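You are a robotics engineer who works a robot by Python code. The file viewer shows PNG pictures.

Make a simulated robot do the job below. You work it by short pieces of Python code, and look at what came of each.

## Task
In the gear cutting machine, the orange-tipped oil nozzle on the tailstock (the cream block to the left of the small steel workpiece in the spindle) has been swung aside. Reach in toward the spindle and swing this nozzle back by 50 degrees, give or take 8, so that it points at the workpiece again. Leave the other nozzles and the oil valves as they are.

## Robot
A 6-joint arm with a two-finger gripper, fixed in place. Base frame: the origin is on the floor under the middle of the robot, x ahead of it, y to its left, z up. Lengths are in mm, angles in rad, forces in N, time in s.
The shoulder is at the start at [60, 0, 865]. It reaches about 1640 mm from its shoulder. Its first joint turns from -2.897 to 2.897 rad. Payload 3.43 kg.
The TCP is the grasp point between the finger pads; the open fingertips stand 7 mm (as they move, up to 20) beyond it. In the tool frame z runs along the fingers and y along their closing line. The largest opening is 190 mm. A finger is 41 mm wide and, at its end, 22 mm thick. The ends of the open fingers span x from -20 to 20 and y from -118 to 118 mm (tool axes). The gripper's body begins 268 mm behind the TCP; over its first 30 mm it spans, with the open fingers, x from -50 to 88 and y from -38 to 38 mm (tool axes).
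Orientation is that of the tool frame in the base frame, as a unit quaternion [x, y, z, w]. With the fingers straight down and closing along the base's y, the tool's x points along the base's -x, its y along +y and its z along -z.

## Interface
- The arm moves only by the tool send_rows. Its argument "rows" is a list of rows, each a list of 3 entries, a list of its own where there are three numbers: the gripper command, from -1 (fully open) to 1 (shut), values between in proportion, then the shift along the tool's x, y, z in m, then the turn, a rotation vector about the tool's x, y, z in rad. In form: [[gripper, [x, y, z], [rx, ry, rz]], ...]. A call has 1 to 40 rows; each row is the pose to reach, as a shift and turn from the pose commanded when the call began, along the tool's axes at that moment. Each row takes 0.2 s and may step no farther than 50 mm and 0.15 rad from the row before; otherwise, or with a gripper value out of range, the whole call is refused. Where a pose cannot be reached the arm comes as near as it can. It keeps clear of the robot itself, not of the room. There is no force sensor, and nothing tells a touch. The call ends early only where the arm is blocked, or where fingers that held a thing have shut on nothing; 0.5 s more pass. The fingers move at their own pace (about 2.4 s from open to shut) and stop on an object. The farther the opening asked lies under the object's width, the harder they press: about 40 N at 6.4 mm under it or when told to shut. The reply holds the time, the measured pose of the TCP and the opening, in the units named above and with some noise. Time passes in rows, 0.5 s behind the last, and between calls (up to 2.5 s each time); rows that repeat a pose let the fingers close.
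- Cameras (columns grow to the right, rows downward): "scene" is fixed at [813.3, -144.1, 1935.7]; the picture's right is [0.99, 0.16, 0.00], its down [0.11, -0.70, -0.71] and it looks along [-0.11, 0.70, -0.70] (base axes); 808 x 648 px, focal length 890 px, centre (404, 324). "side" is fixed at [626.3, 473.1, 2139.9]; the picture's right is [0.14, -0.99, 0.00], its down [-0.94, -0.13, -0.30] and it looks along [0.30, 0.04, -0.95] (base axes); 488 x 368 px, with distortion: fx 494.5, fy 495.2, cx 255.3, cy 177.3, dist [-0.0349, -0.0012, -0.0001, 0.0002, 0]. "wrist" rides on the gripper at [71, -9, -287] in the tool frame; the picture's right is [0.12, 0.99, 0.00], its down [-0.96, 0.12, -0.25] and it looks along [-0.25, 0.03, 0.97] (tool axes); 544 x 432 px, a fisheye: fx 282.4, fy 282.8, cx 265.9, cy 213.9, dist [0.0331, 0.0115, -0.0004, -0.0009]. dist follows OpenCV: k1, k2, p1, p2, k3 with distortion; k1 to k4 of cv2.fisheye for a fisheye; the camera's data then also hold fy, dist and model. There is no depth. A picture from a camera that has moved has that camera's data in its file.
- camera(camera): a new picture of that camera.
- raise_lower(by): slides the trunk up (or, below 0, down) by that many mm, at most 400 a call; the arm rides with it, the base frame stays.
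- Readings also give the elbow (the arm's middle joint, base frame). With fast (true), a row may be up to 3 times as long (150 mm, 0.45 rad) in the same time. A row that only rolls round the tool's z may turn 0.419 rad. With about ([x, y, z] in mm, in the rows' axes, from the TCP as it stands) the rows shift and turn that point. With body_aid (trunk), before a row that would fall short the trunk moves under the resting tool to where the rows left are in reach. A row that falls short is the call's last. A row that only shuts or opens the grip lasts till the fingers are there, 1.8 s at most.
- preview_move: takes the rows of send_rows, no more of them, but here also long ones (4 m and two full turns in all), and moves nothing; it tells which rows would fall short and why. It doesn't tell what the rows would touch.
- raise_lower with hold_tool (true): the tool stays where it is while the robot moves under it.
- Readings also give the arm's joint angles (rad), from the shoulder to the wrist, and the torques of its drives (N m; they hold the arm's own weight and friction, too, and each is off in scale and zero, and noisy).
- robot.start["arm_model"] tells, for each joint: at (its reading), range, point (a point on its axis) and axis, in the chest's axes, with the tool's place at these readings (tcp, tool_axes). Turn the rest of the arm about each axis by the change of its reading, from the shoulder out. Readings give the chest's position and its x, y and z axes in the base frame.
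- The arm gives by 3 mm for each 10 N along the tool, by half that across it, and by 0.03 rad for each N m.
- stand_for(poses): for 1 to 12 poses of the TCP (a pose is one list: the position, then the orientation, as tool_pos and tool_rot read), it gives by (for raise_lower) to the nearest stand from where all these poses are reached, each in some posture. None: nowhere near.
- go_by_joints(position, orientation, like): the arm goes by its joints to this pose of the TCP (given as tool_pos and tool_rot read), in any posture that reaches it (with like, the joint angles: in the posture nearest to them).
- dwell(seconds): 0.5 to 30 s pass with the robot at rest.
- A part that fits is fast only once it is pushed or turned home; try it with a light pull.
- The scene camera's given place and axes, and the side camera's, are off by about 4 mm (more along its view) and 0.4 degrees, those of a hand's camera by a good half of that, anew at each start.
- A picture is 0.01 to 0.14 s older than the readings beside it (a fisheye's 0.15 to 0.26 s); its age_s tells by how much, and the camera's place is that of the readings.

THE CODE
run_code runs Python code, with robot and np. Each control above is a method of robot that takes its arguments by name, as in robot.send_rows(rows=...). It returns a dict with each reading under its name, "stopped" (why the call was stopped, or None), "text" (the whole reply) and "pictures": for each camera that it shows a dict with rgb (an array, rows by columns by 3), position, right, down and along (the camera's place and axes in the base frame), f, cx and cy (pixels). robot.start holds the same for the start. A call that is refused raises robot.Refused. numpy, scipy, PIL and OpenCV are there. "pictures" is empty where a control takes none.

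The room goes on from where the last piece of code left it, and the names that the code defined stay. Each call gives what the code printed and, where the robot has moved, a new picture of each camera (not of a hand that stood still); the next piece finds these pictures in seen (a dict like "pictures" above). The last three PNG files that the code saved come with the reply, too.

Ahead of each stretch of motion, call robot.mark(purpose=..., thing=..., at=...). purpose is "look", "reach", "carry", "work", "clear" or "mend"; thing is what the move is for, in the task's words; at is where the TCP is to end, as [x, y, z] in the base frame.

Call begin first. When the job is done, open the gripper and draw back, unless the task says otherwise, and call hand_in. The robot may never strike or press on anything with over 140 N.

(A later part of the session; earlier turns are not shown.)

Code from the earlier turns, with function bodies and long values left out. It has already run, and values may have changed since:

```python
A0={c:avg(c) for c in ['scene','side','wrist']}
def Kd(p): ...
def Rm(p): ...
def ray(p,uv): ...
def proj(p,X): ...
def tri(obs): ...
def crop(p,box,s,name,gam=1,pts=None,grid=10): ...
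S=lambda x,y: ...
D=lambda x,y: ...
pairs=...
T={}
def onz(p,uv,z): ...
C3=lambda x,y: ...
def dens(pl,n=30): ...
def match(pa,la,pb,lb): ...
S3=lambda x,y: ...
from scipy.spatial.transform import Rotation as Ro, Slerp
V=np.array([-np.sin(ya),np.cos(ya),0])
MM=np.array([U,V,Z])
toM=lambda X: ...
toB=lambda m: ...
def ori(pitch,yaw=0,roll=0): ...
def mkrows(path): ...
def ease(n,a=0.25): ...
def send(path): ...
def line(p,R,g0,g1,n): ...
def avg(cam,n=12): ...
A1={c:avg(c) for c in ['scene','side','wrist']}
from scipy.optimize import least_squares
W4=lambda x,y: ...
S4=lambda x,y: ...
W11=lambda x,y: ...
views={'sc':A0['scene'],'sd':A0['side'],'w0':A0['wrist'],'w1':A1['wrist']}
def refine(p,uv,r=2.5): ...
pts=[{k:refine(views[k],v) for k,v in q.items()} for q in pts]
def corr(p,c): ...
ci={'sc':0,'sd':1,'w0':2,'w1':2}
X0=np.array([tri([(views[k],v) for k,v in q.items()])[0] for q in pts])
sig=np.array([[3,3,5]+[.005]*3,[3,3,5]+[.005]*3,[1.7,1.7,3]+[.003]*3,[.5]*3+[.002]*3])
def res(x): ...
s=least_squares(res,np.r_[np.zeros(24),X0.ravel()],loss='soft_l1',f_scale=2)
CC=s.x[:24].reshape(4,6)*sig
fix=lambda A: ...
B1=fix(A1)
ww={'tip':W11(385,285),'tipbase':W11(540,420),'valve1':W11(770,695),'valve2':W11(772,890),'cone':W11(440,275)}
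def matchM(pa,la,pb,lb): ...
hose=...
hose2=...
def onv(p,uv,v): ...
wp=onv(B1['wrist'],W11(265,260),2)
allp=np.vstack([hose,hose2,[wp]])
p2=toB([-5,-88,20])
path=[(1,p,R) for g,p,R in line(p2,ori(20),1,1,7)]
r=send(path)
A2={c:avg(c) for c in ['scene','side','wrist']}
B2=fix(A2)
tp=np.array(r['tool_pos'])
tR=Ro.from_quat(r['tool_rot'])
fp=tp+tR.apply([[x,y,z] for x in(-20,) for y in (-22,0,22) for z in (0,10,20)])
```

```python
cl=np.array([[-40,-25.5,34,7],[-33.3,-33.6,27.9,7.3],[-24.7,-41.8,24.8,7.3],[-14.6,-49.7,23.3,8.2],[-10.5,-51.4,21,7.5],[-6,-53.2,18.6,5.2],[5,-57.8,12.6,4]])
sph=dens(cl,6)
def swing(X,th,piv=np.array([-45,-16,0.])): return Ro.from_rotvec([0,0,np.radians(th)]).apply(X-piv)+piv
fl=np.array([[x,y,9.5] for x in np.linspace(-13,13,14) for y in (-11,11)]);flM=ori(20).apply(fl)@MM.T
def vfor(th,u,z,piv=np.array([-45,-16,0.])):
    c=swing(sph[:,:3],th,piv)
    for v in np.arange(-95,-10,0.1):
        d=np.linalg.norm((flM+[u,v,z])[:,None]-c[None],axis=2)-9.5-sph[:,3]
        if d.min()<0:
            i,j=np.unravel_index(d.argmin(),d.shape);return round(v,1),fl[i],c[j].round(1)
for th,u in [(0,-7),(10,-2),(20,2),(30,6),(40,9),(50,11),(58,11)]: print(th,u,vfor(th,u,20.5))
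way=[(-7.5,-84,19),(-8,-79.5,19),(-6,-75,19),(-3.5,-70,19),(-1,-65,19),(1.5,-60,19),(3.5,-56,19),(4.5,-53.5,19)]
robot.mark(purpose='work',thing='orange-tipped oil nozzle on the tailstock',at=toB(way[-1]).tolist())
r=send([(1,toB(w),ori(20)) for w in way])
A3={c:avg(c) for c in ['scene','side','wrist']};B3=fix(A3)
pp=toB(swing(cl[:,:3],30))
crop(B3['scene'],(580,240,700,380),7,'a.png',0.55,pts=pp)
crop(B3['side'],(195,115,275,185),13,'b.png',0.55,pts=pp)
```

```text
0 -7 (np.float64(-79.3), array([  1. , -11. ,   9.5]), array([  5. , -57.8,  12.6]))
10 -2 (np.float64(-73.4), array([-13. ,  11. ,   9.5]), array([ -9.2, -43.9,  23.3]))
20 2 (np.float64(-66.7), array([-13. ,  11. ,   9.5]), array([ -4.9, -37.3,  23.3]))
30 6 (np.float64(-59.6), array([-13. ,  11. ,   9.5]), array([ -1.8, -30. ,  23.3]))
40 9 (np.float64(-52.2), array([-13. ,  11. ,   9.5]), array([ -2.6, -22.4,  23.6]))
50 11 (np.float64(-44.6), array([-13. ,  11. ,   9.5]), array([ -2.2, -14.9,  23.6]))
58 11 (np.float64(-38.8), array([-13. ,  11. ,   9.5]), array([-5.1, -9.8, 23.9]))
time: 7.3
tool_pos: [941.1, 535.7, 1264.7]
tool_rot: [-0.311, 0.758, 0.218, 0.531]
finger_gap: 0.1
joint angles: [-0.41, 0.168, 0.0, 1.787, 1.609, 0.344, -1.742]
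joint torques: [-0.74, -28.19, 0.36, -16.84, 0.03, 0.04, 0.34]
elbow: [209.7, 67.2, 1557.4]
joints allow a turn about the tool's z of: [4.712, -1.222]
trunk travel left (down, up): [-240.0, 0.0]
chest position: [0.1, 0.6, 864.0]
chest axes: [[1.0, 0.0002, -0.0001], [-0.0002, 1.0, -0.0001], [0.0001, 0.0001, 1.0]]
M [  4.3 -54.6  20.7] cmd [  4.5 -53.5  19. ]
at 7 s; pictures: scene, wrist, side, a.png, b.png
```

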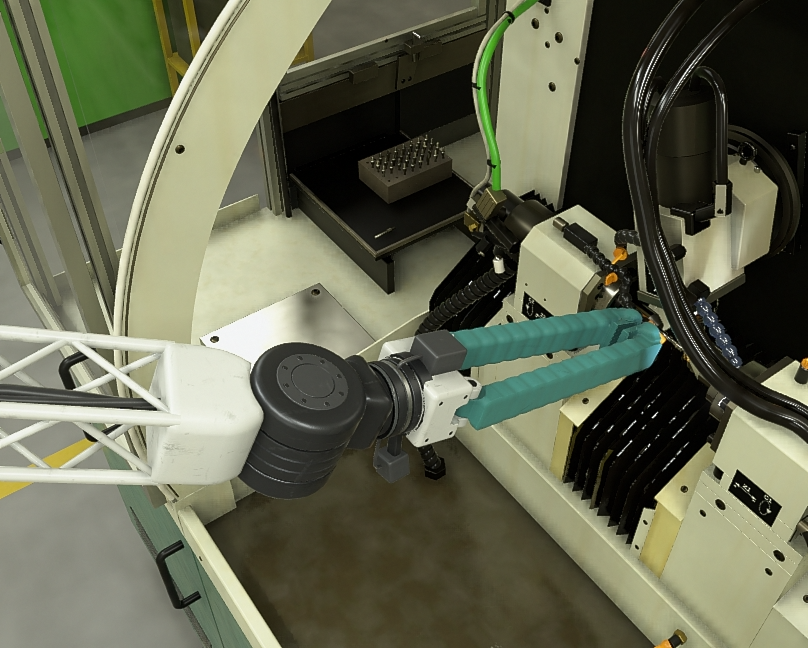

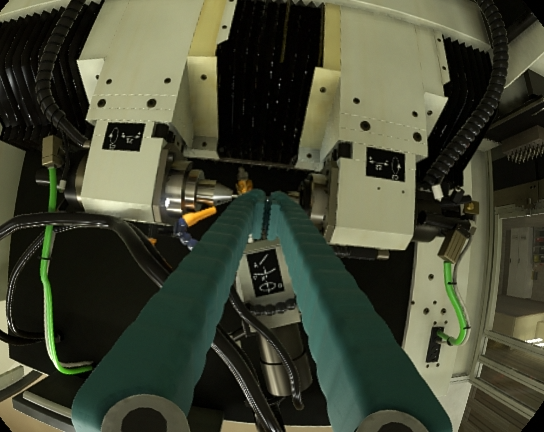

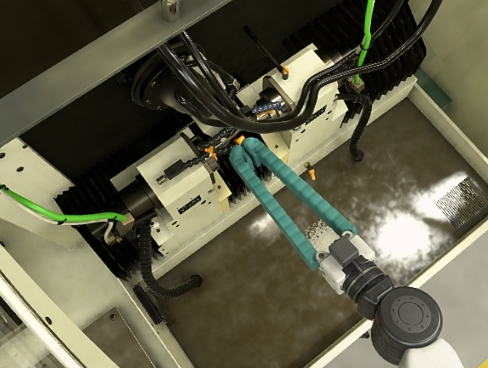

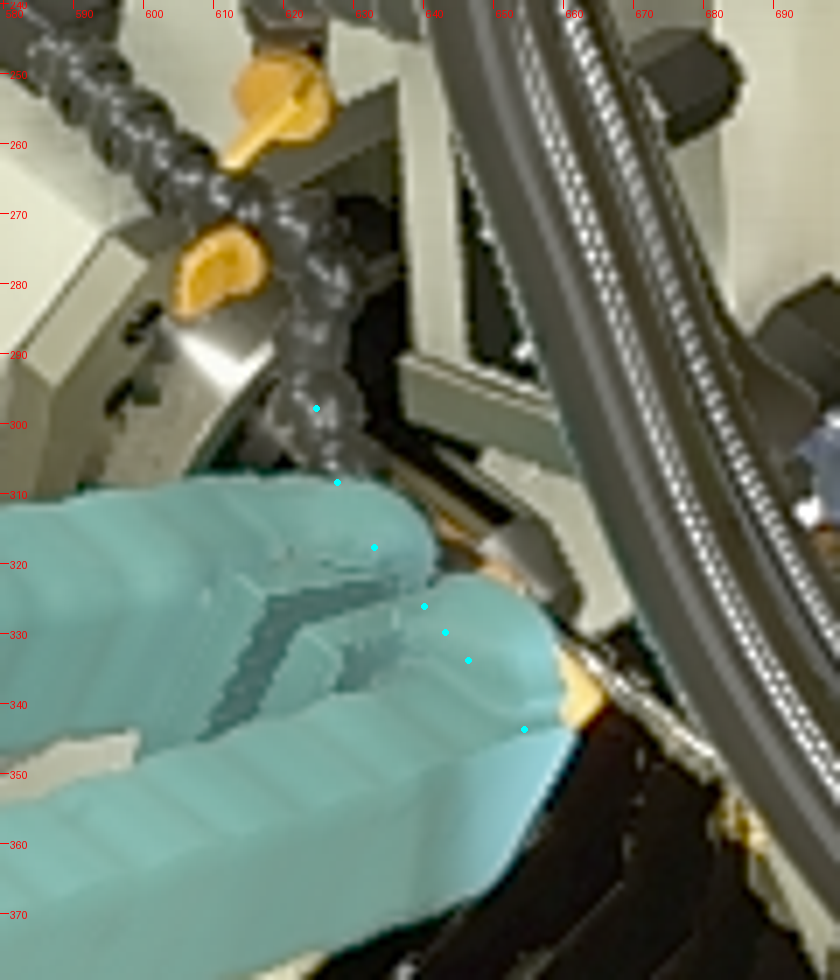

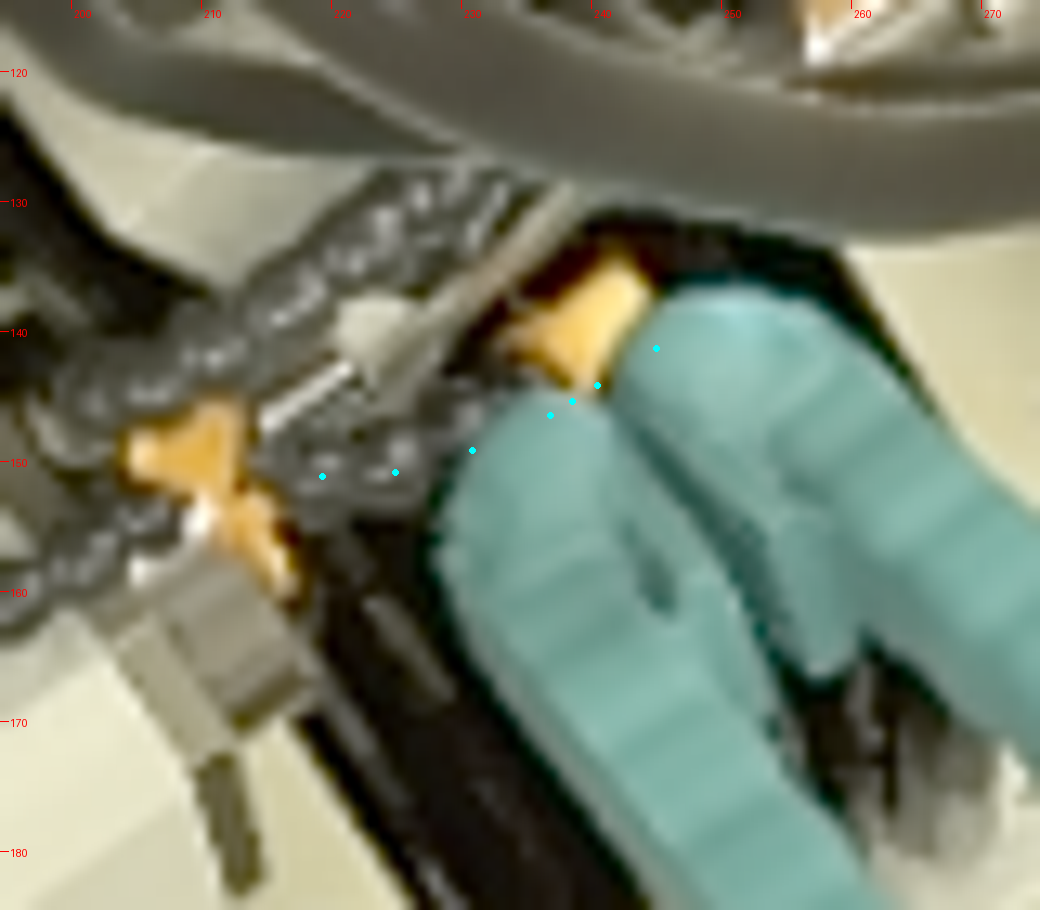

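```python
S7=lambda x,y:(580+x/7-.5,240+y/7-.5);D13=lambda x,y:(195+x/13-.5,115+y/13-.5)
X,e=tri([(B3['scene'],S7(588,708)),(B3['side'],D13(632,272))]);print(toM(X).round(1),e)
X0_,e=tri([(B1['scene'],pairs['tip'][0]),(B1['side'],pairs['tip'][1])]);print(toM(X0_).round(1),e)
for piv in ([-45,-16],[-47,-14],[-43,-18],[-44,-14]):
    a=toM(X0_)[:2]-piv;b=toM(X)[:2]-piv
    print(piv,np.linalg.norm(a).round(1),np.linalg.norm(b).round(1),np.degrees(np.arctan2(b[1],b[0])-np.arctan2(a[1],a[0])).round(1))
cl2=np.vstack([cl[:4,:3],toM(T['tip'])])
pp=toB(swing(cl2,39))
crop(B3['scene'],(600,260,690,360),10,'a.png',0.55,pts=pp)
crop(B3['side'],(205,120,260,170),18,'b.png',0.55,pts=pp)
d=dict(B3['scene']);g0=A0['scene']['rgb'].mean(2);g1=A3['scene']['rgb'].mean(2);d['rgb']=np.dstack([g0,g1,g1])
crop(d,(580,235,650,320),12,'c.png',0.5)
```

```text
[ 22.6 -16.4  14.2] [0.8, 0.8]
[  8.  -59.9  14.7] [0.1, 0.1]
[-45, -16] 68.8 67.6 39.4
[-47, -14] 71.6 69.6 37.9
[-43, -18] 66.0 65.6 40.9
[-44, -14] 69.3 66.6 39.5
at 7 s; pictures: a.png, b.png, c.png
```

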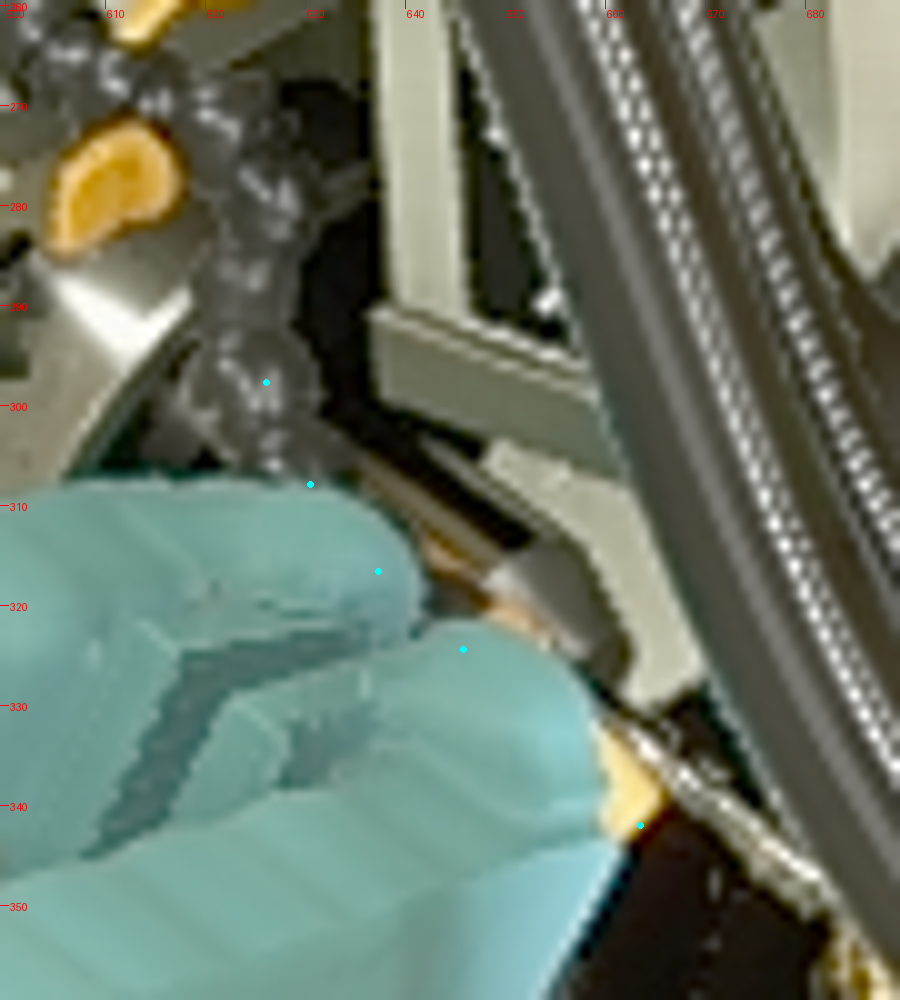

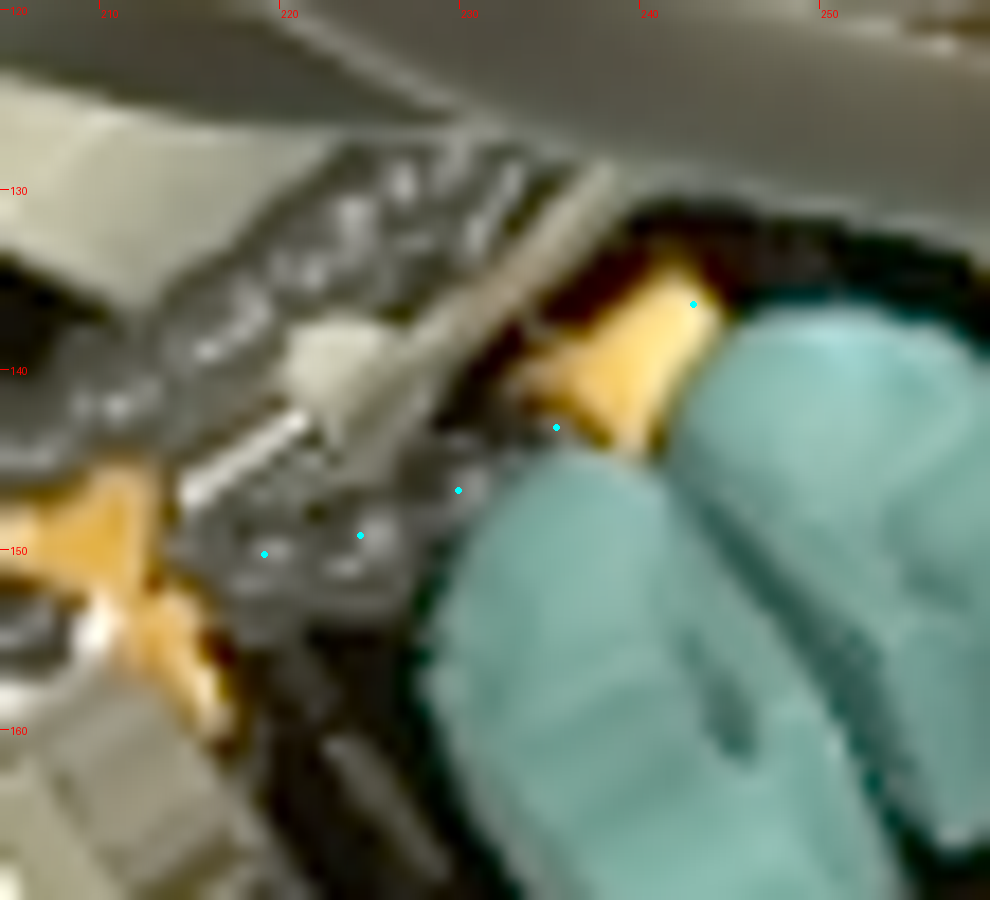

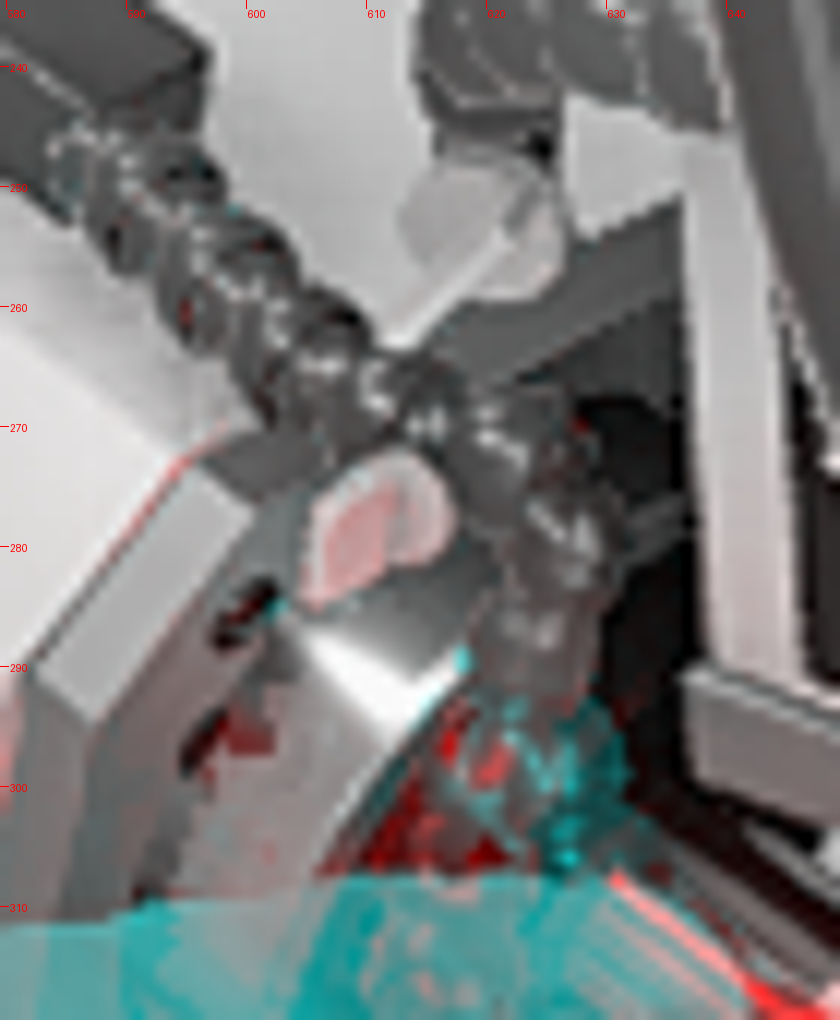

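```python
piv=np.array([-44,-17,0.])
dv=vfor(50,7,20.7,piv)[0]-vfor(40,4.3,20.7,piv)[0];print(dv)
dv=min(dv,7.5)
way=[(5.5,-53.5+dv*.4,19),(6.5,-53.5+dv*.8,19),(7,-53.5+dv,19)]
robot.mark(purpose='work',thing='orange-tipped oil nozzle on the tailstock',at=toB(way[-1]).tolist())
r=send([(1,toB(w),ori(20)) for w in way])
A4={c:avg(c) for c in ['scene','side','wrist']};B4=fix(A4)
pp=toB(np.array([swing(toM(X0_),t,piv) for t in (40,45,50,55,60)]))
crop(B4['scene'],(600,260,700,360),10,'a.png',0.7,pts=pp)
crop(B4['side'],(205,120,260,170),18,'b.png',0.7,pts=pp)
```

```text
6.700000000000003
time: 8.3
tool_pos: [946.8, 538.7, 1265.1]
tool_rot: [-0.311, 0.757, 0.218, 0.531]
finger_gap: 0.1
joint angles: [-0.41, 0.176, 0.0, 1.775, 1.602, 0.346, -1.737]
joint torques: [-0.13, -27.58, -0.18, -17.58, 0.23, -0.24, 0.14]
elbow: [217.5, 66.5, 1553.2]
joints allow a turn about the tool's z of: [4.712, -1.222]
trunk travel left (down, up): [-240.0, 0.0]
chest position: [-0.0, 0.6, 864.0]
chest axes: [[1.0, 0.0, 0.0], [0.0, 1.0, -0.0001], [0.0, 0.0001, 1.0]]
M [  6.2 -48.4  21.1] cmd [  7.  -46.8  19. ]
at 8 s; pictures: scene, wrist, side, a.png, b.png
```

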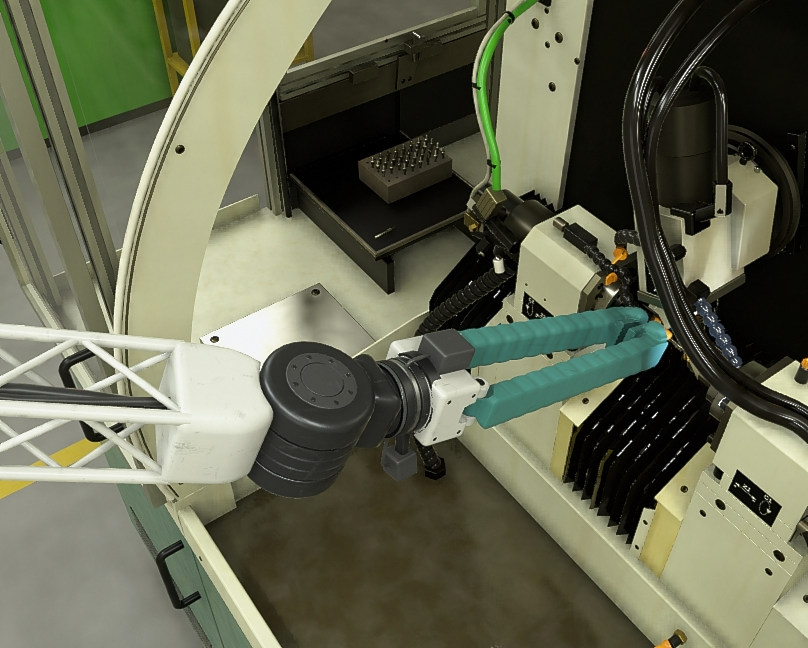

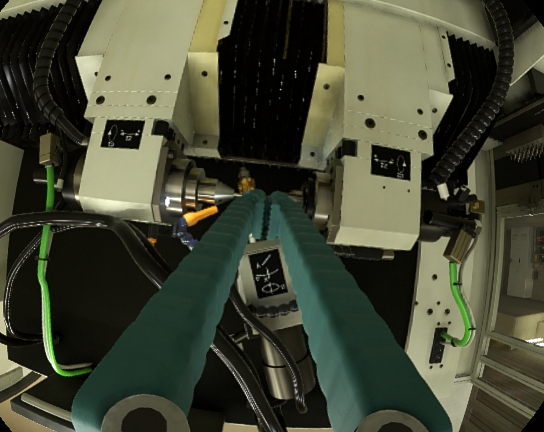

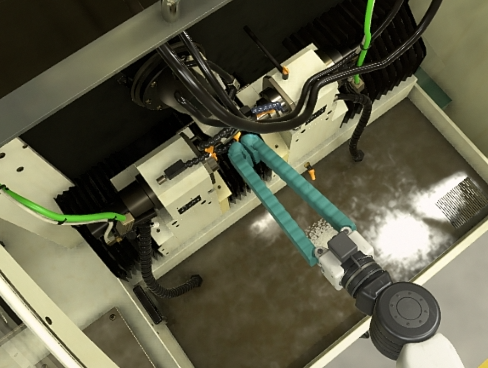

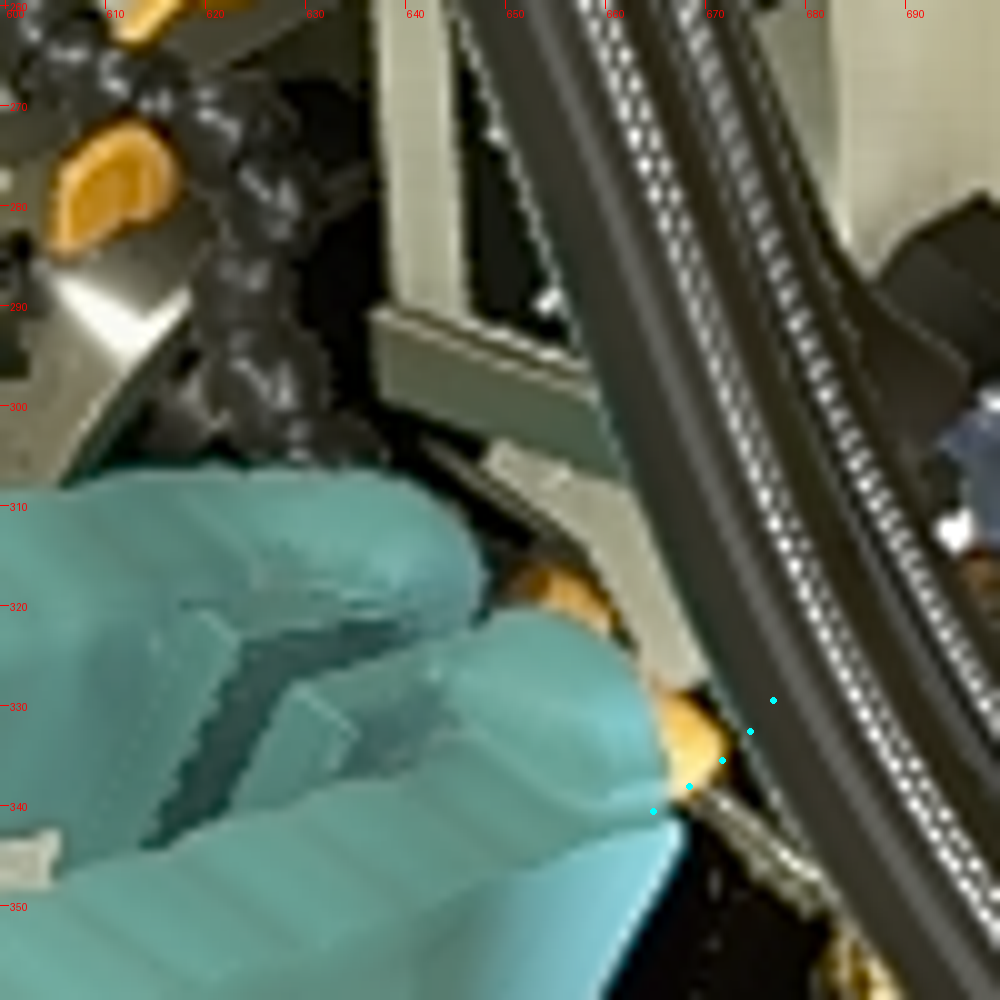

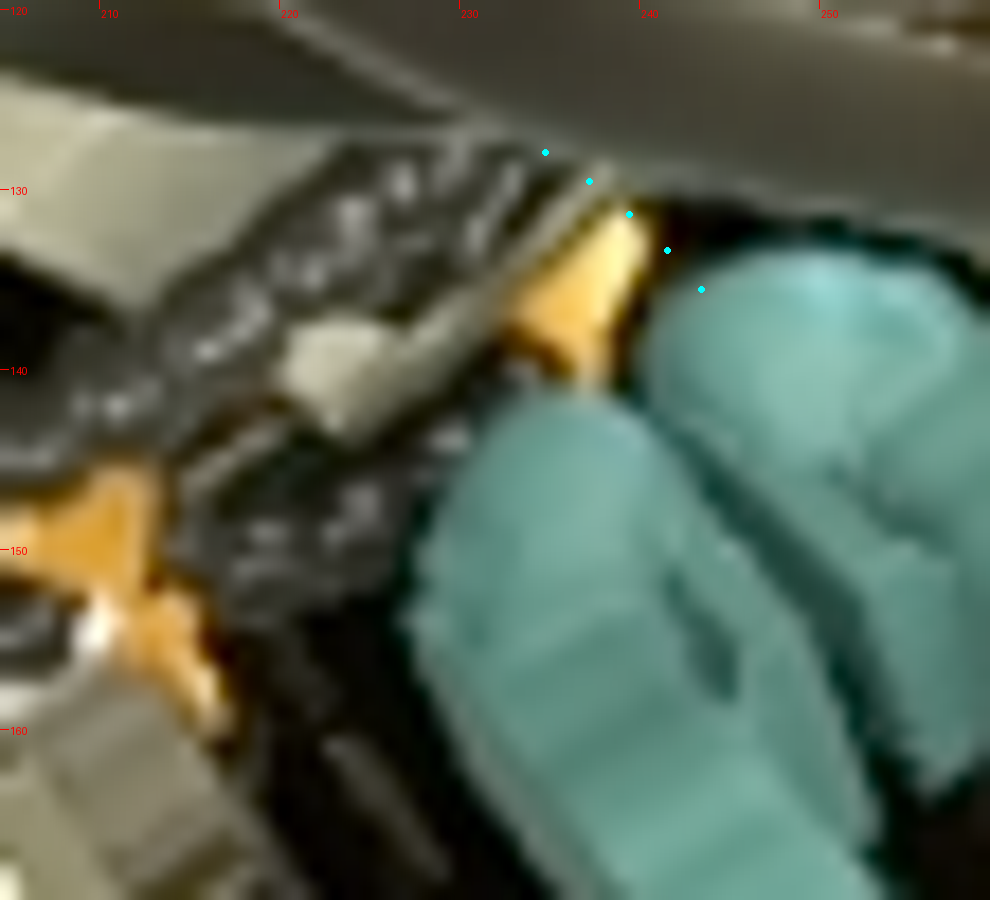

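```python
p5=toB([7,-240,85])
robot.mark(purpose='clear',thing='orange-tipped oil nozzle on the tailstock',at=p5.tolist())
path=[(1 if toM(p)[1]>-105 else -1,p,R) for g,p,R in line(p5,ori(20),1,1,14)]
r=send(path)
A5={c:avg(c) for c in ['scene','side','wrist']};B5=fix(A5)
pp=toB(np.vstack([swing(cl[:4,:3],50,piv)]+[swing(toM(X0_),t,piv) for t in (42,50,58)]))
crop(B5['scene'],(590,230,750,380),7,'a.png',0.7,pts=pp)
crop(B5['side'],(195,100,290,175),11,'b.png',0.7,pts=pp)
crop(B5['wrist'],(215,160,325,260),9,'c.png',0.6,pts=pp)
```

```text
time: 11.8
tool_pos: [810.3, 402.8, 1330.1]
tool_rot: [-0.312, 0.758, 0.217, 0.531]
finger_gap: 189.9
joint angles: [-0.269, -0.087, 0.0, 1.95, 1.375, 0.483, -1.541]
joint torques: [-0.69, -13.07, -0.26, -17.94, 0.13, -0.27, 0.48]
elbow: [45.4, -5.7, 1574.2]
joints allow a turn about the tool's z of: [4.538, -1.396]
trunk travel left (down, up): [-240.0, 0.0]
chest position: [-0.0, 0.6, 864.0]
chest axes: [[1.0, 0.0, 0.0], [0.0, 1.0, -0.0001], [0.0, 0.0001, 1.0]]
M [   7.4 -241.    86.1] cmd [   7. -240.   85.]
at 12 s; pictures: scene, wrist, side, a.png, b.png, c.png
```

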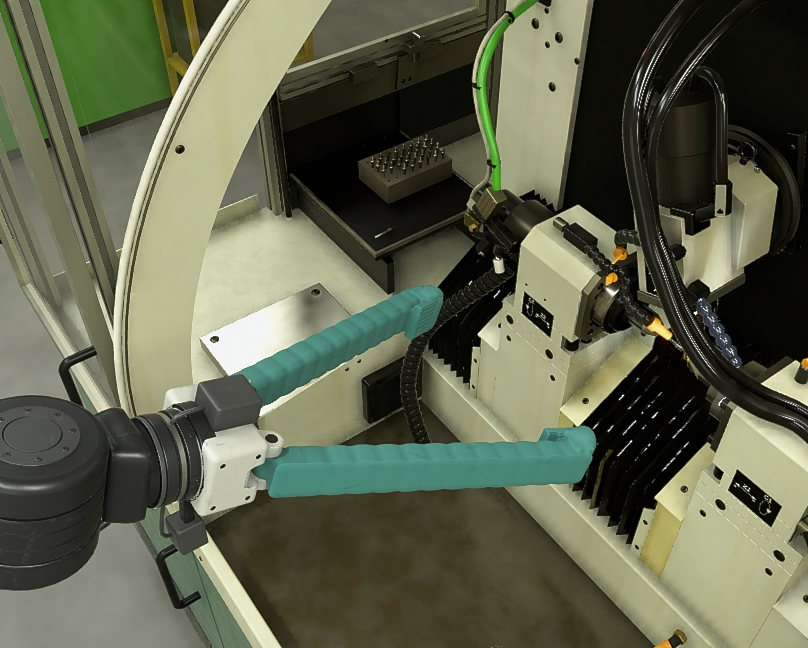

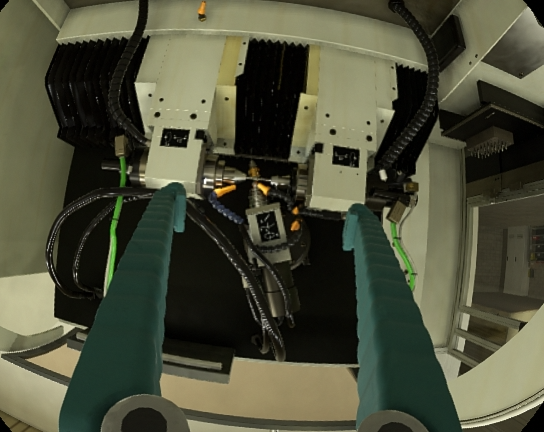

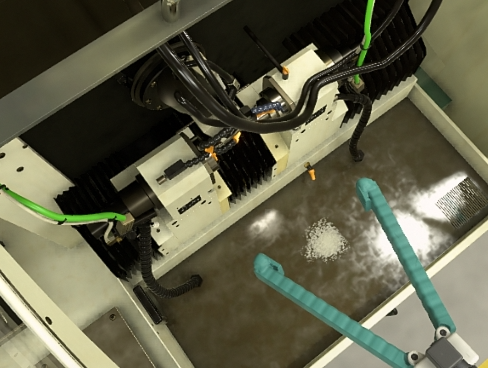

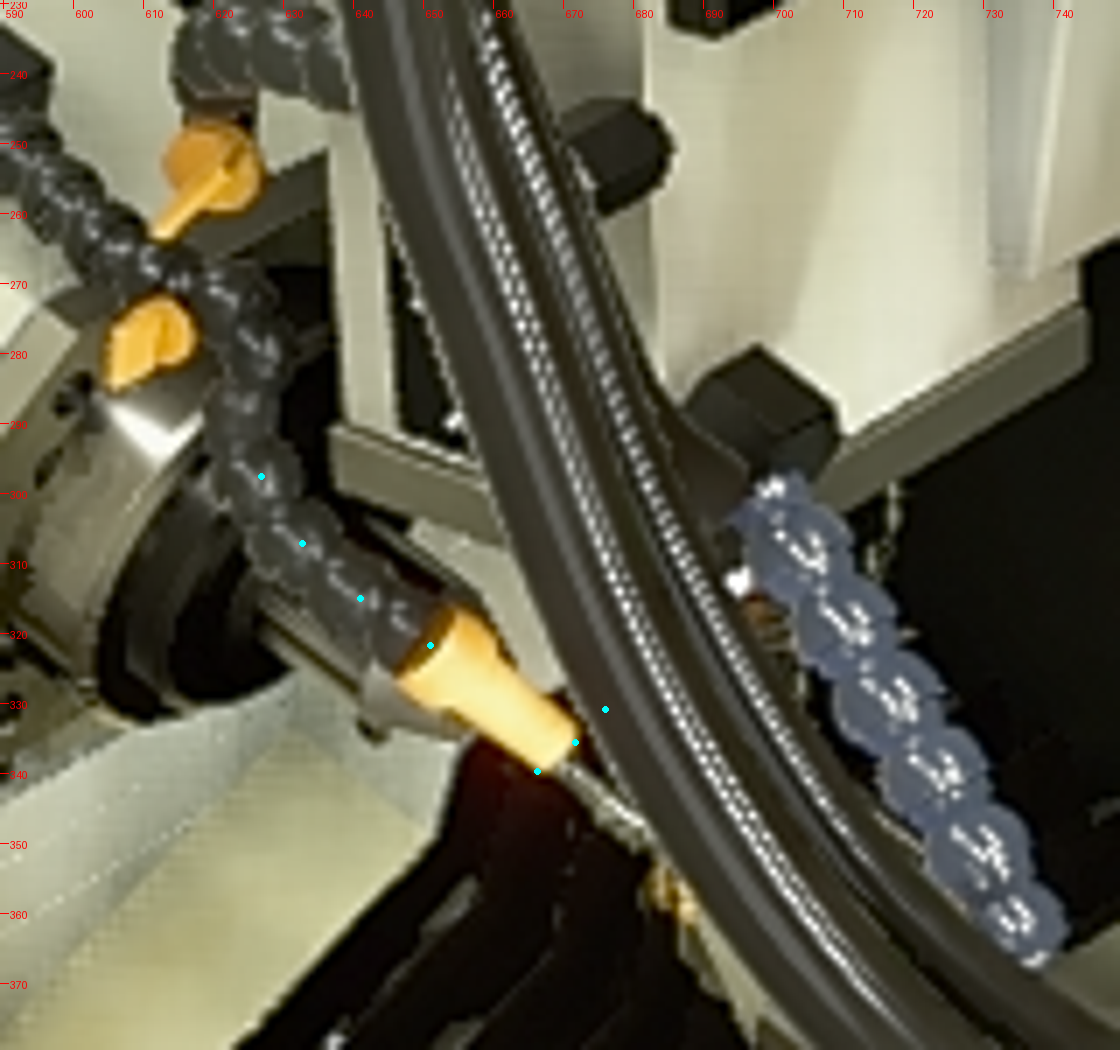

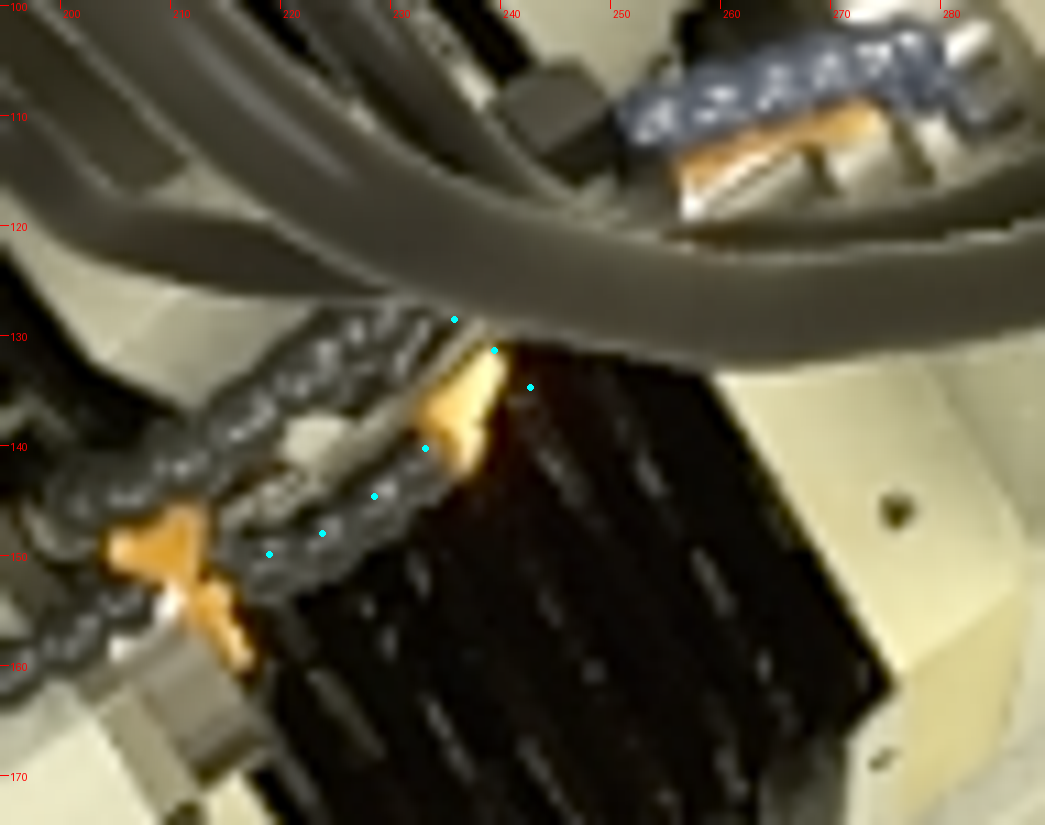

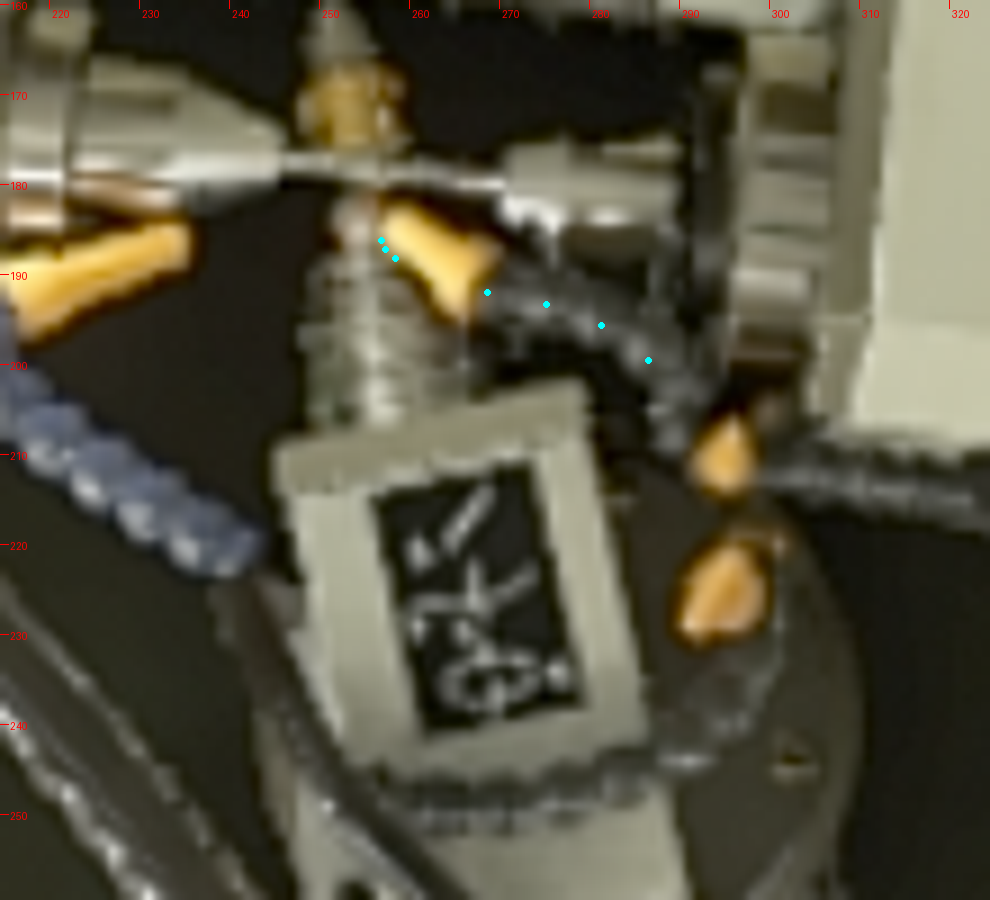

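Request:
hand_in()

```text
Handed in.
```

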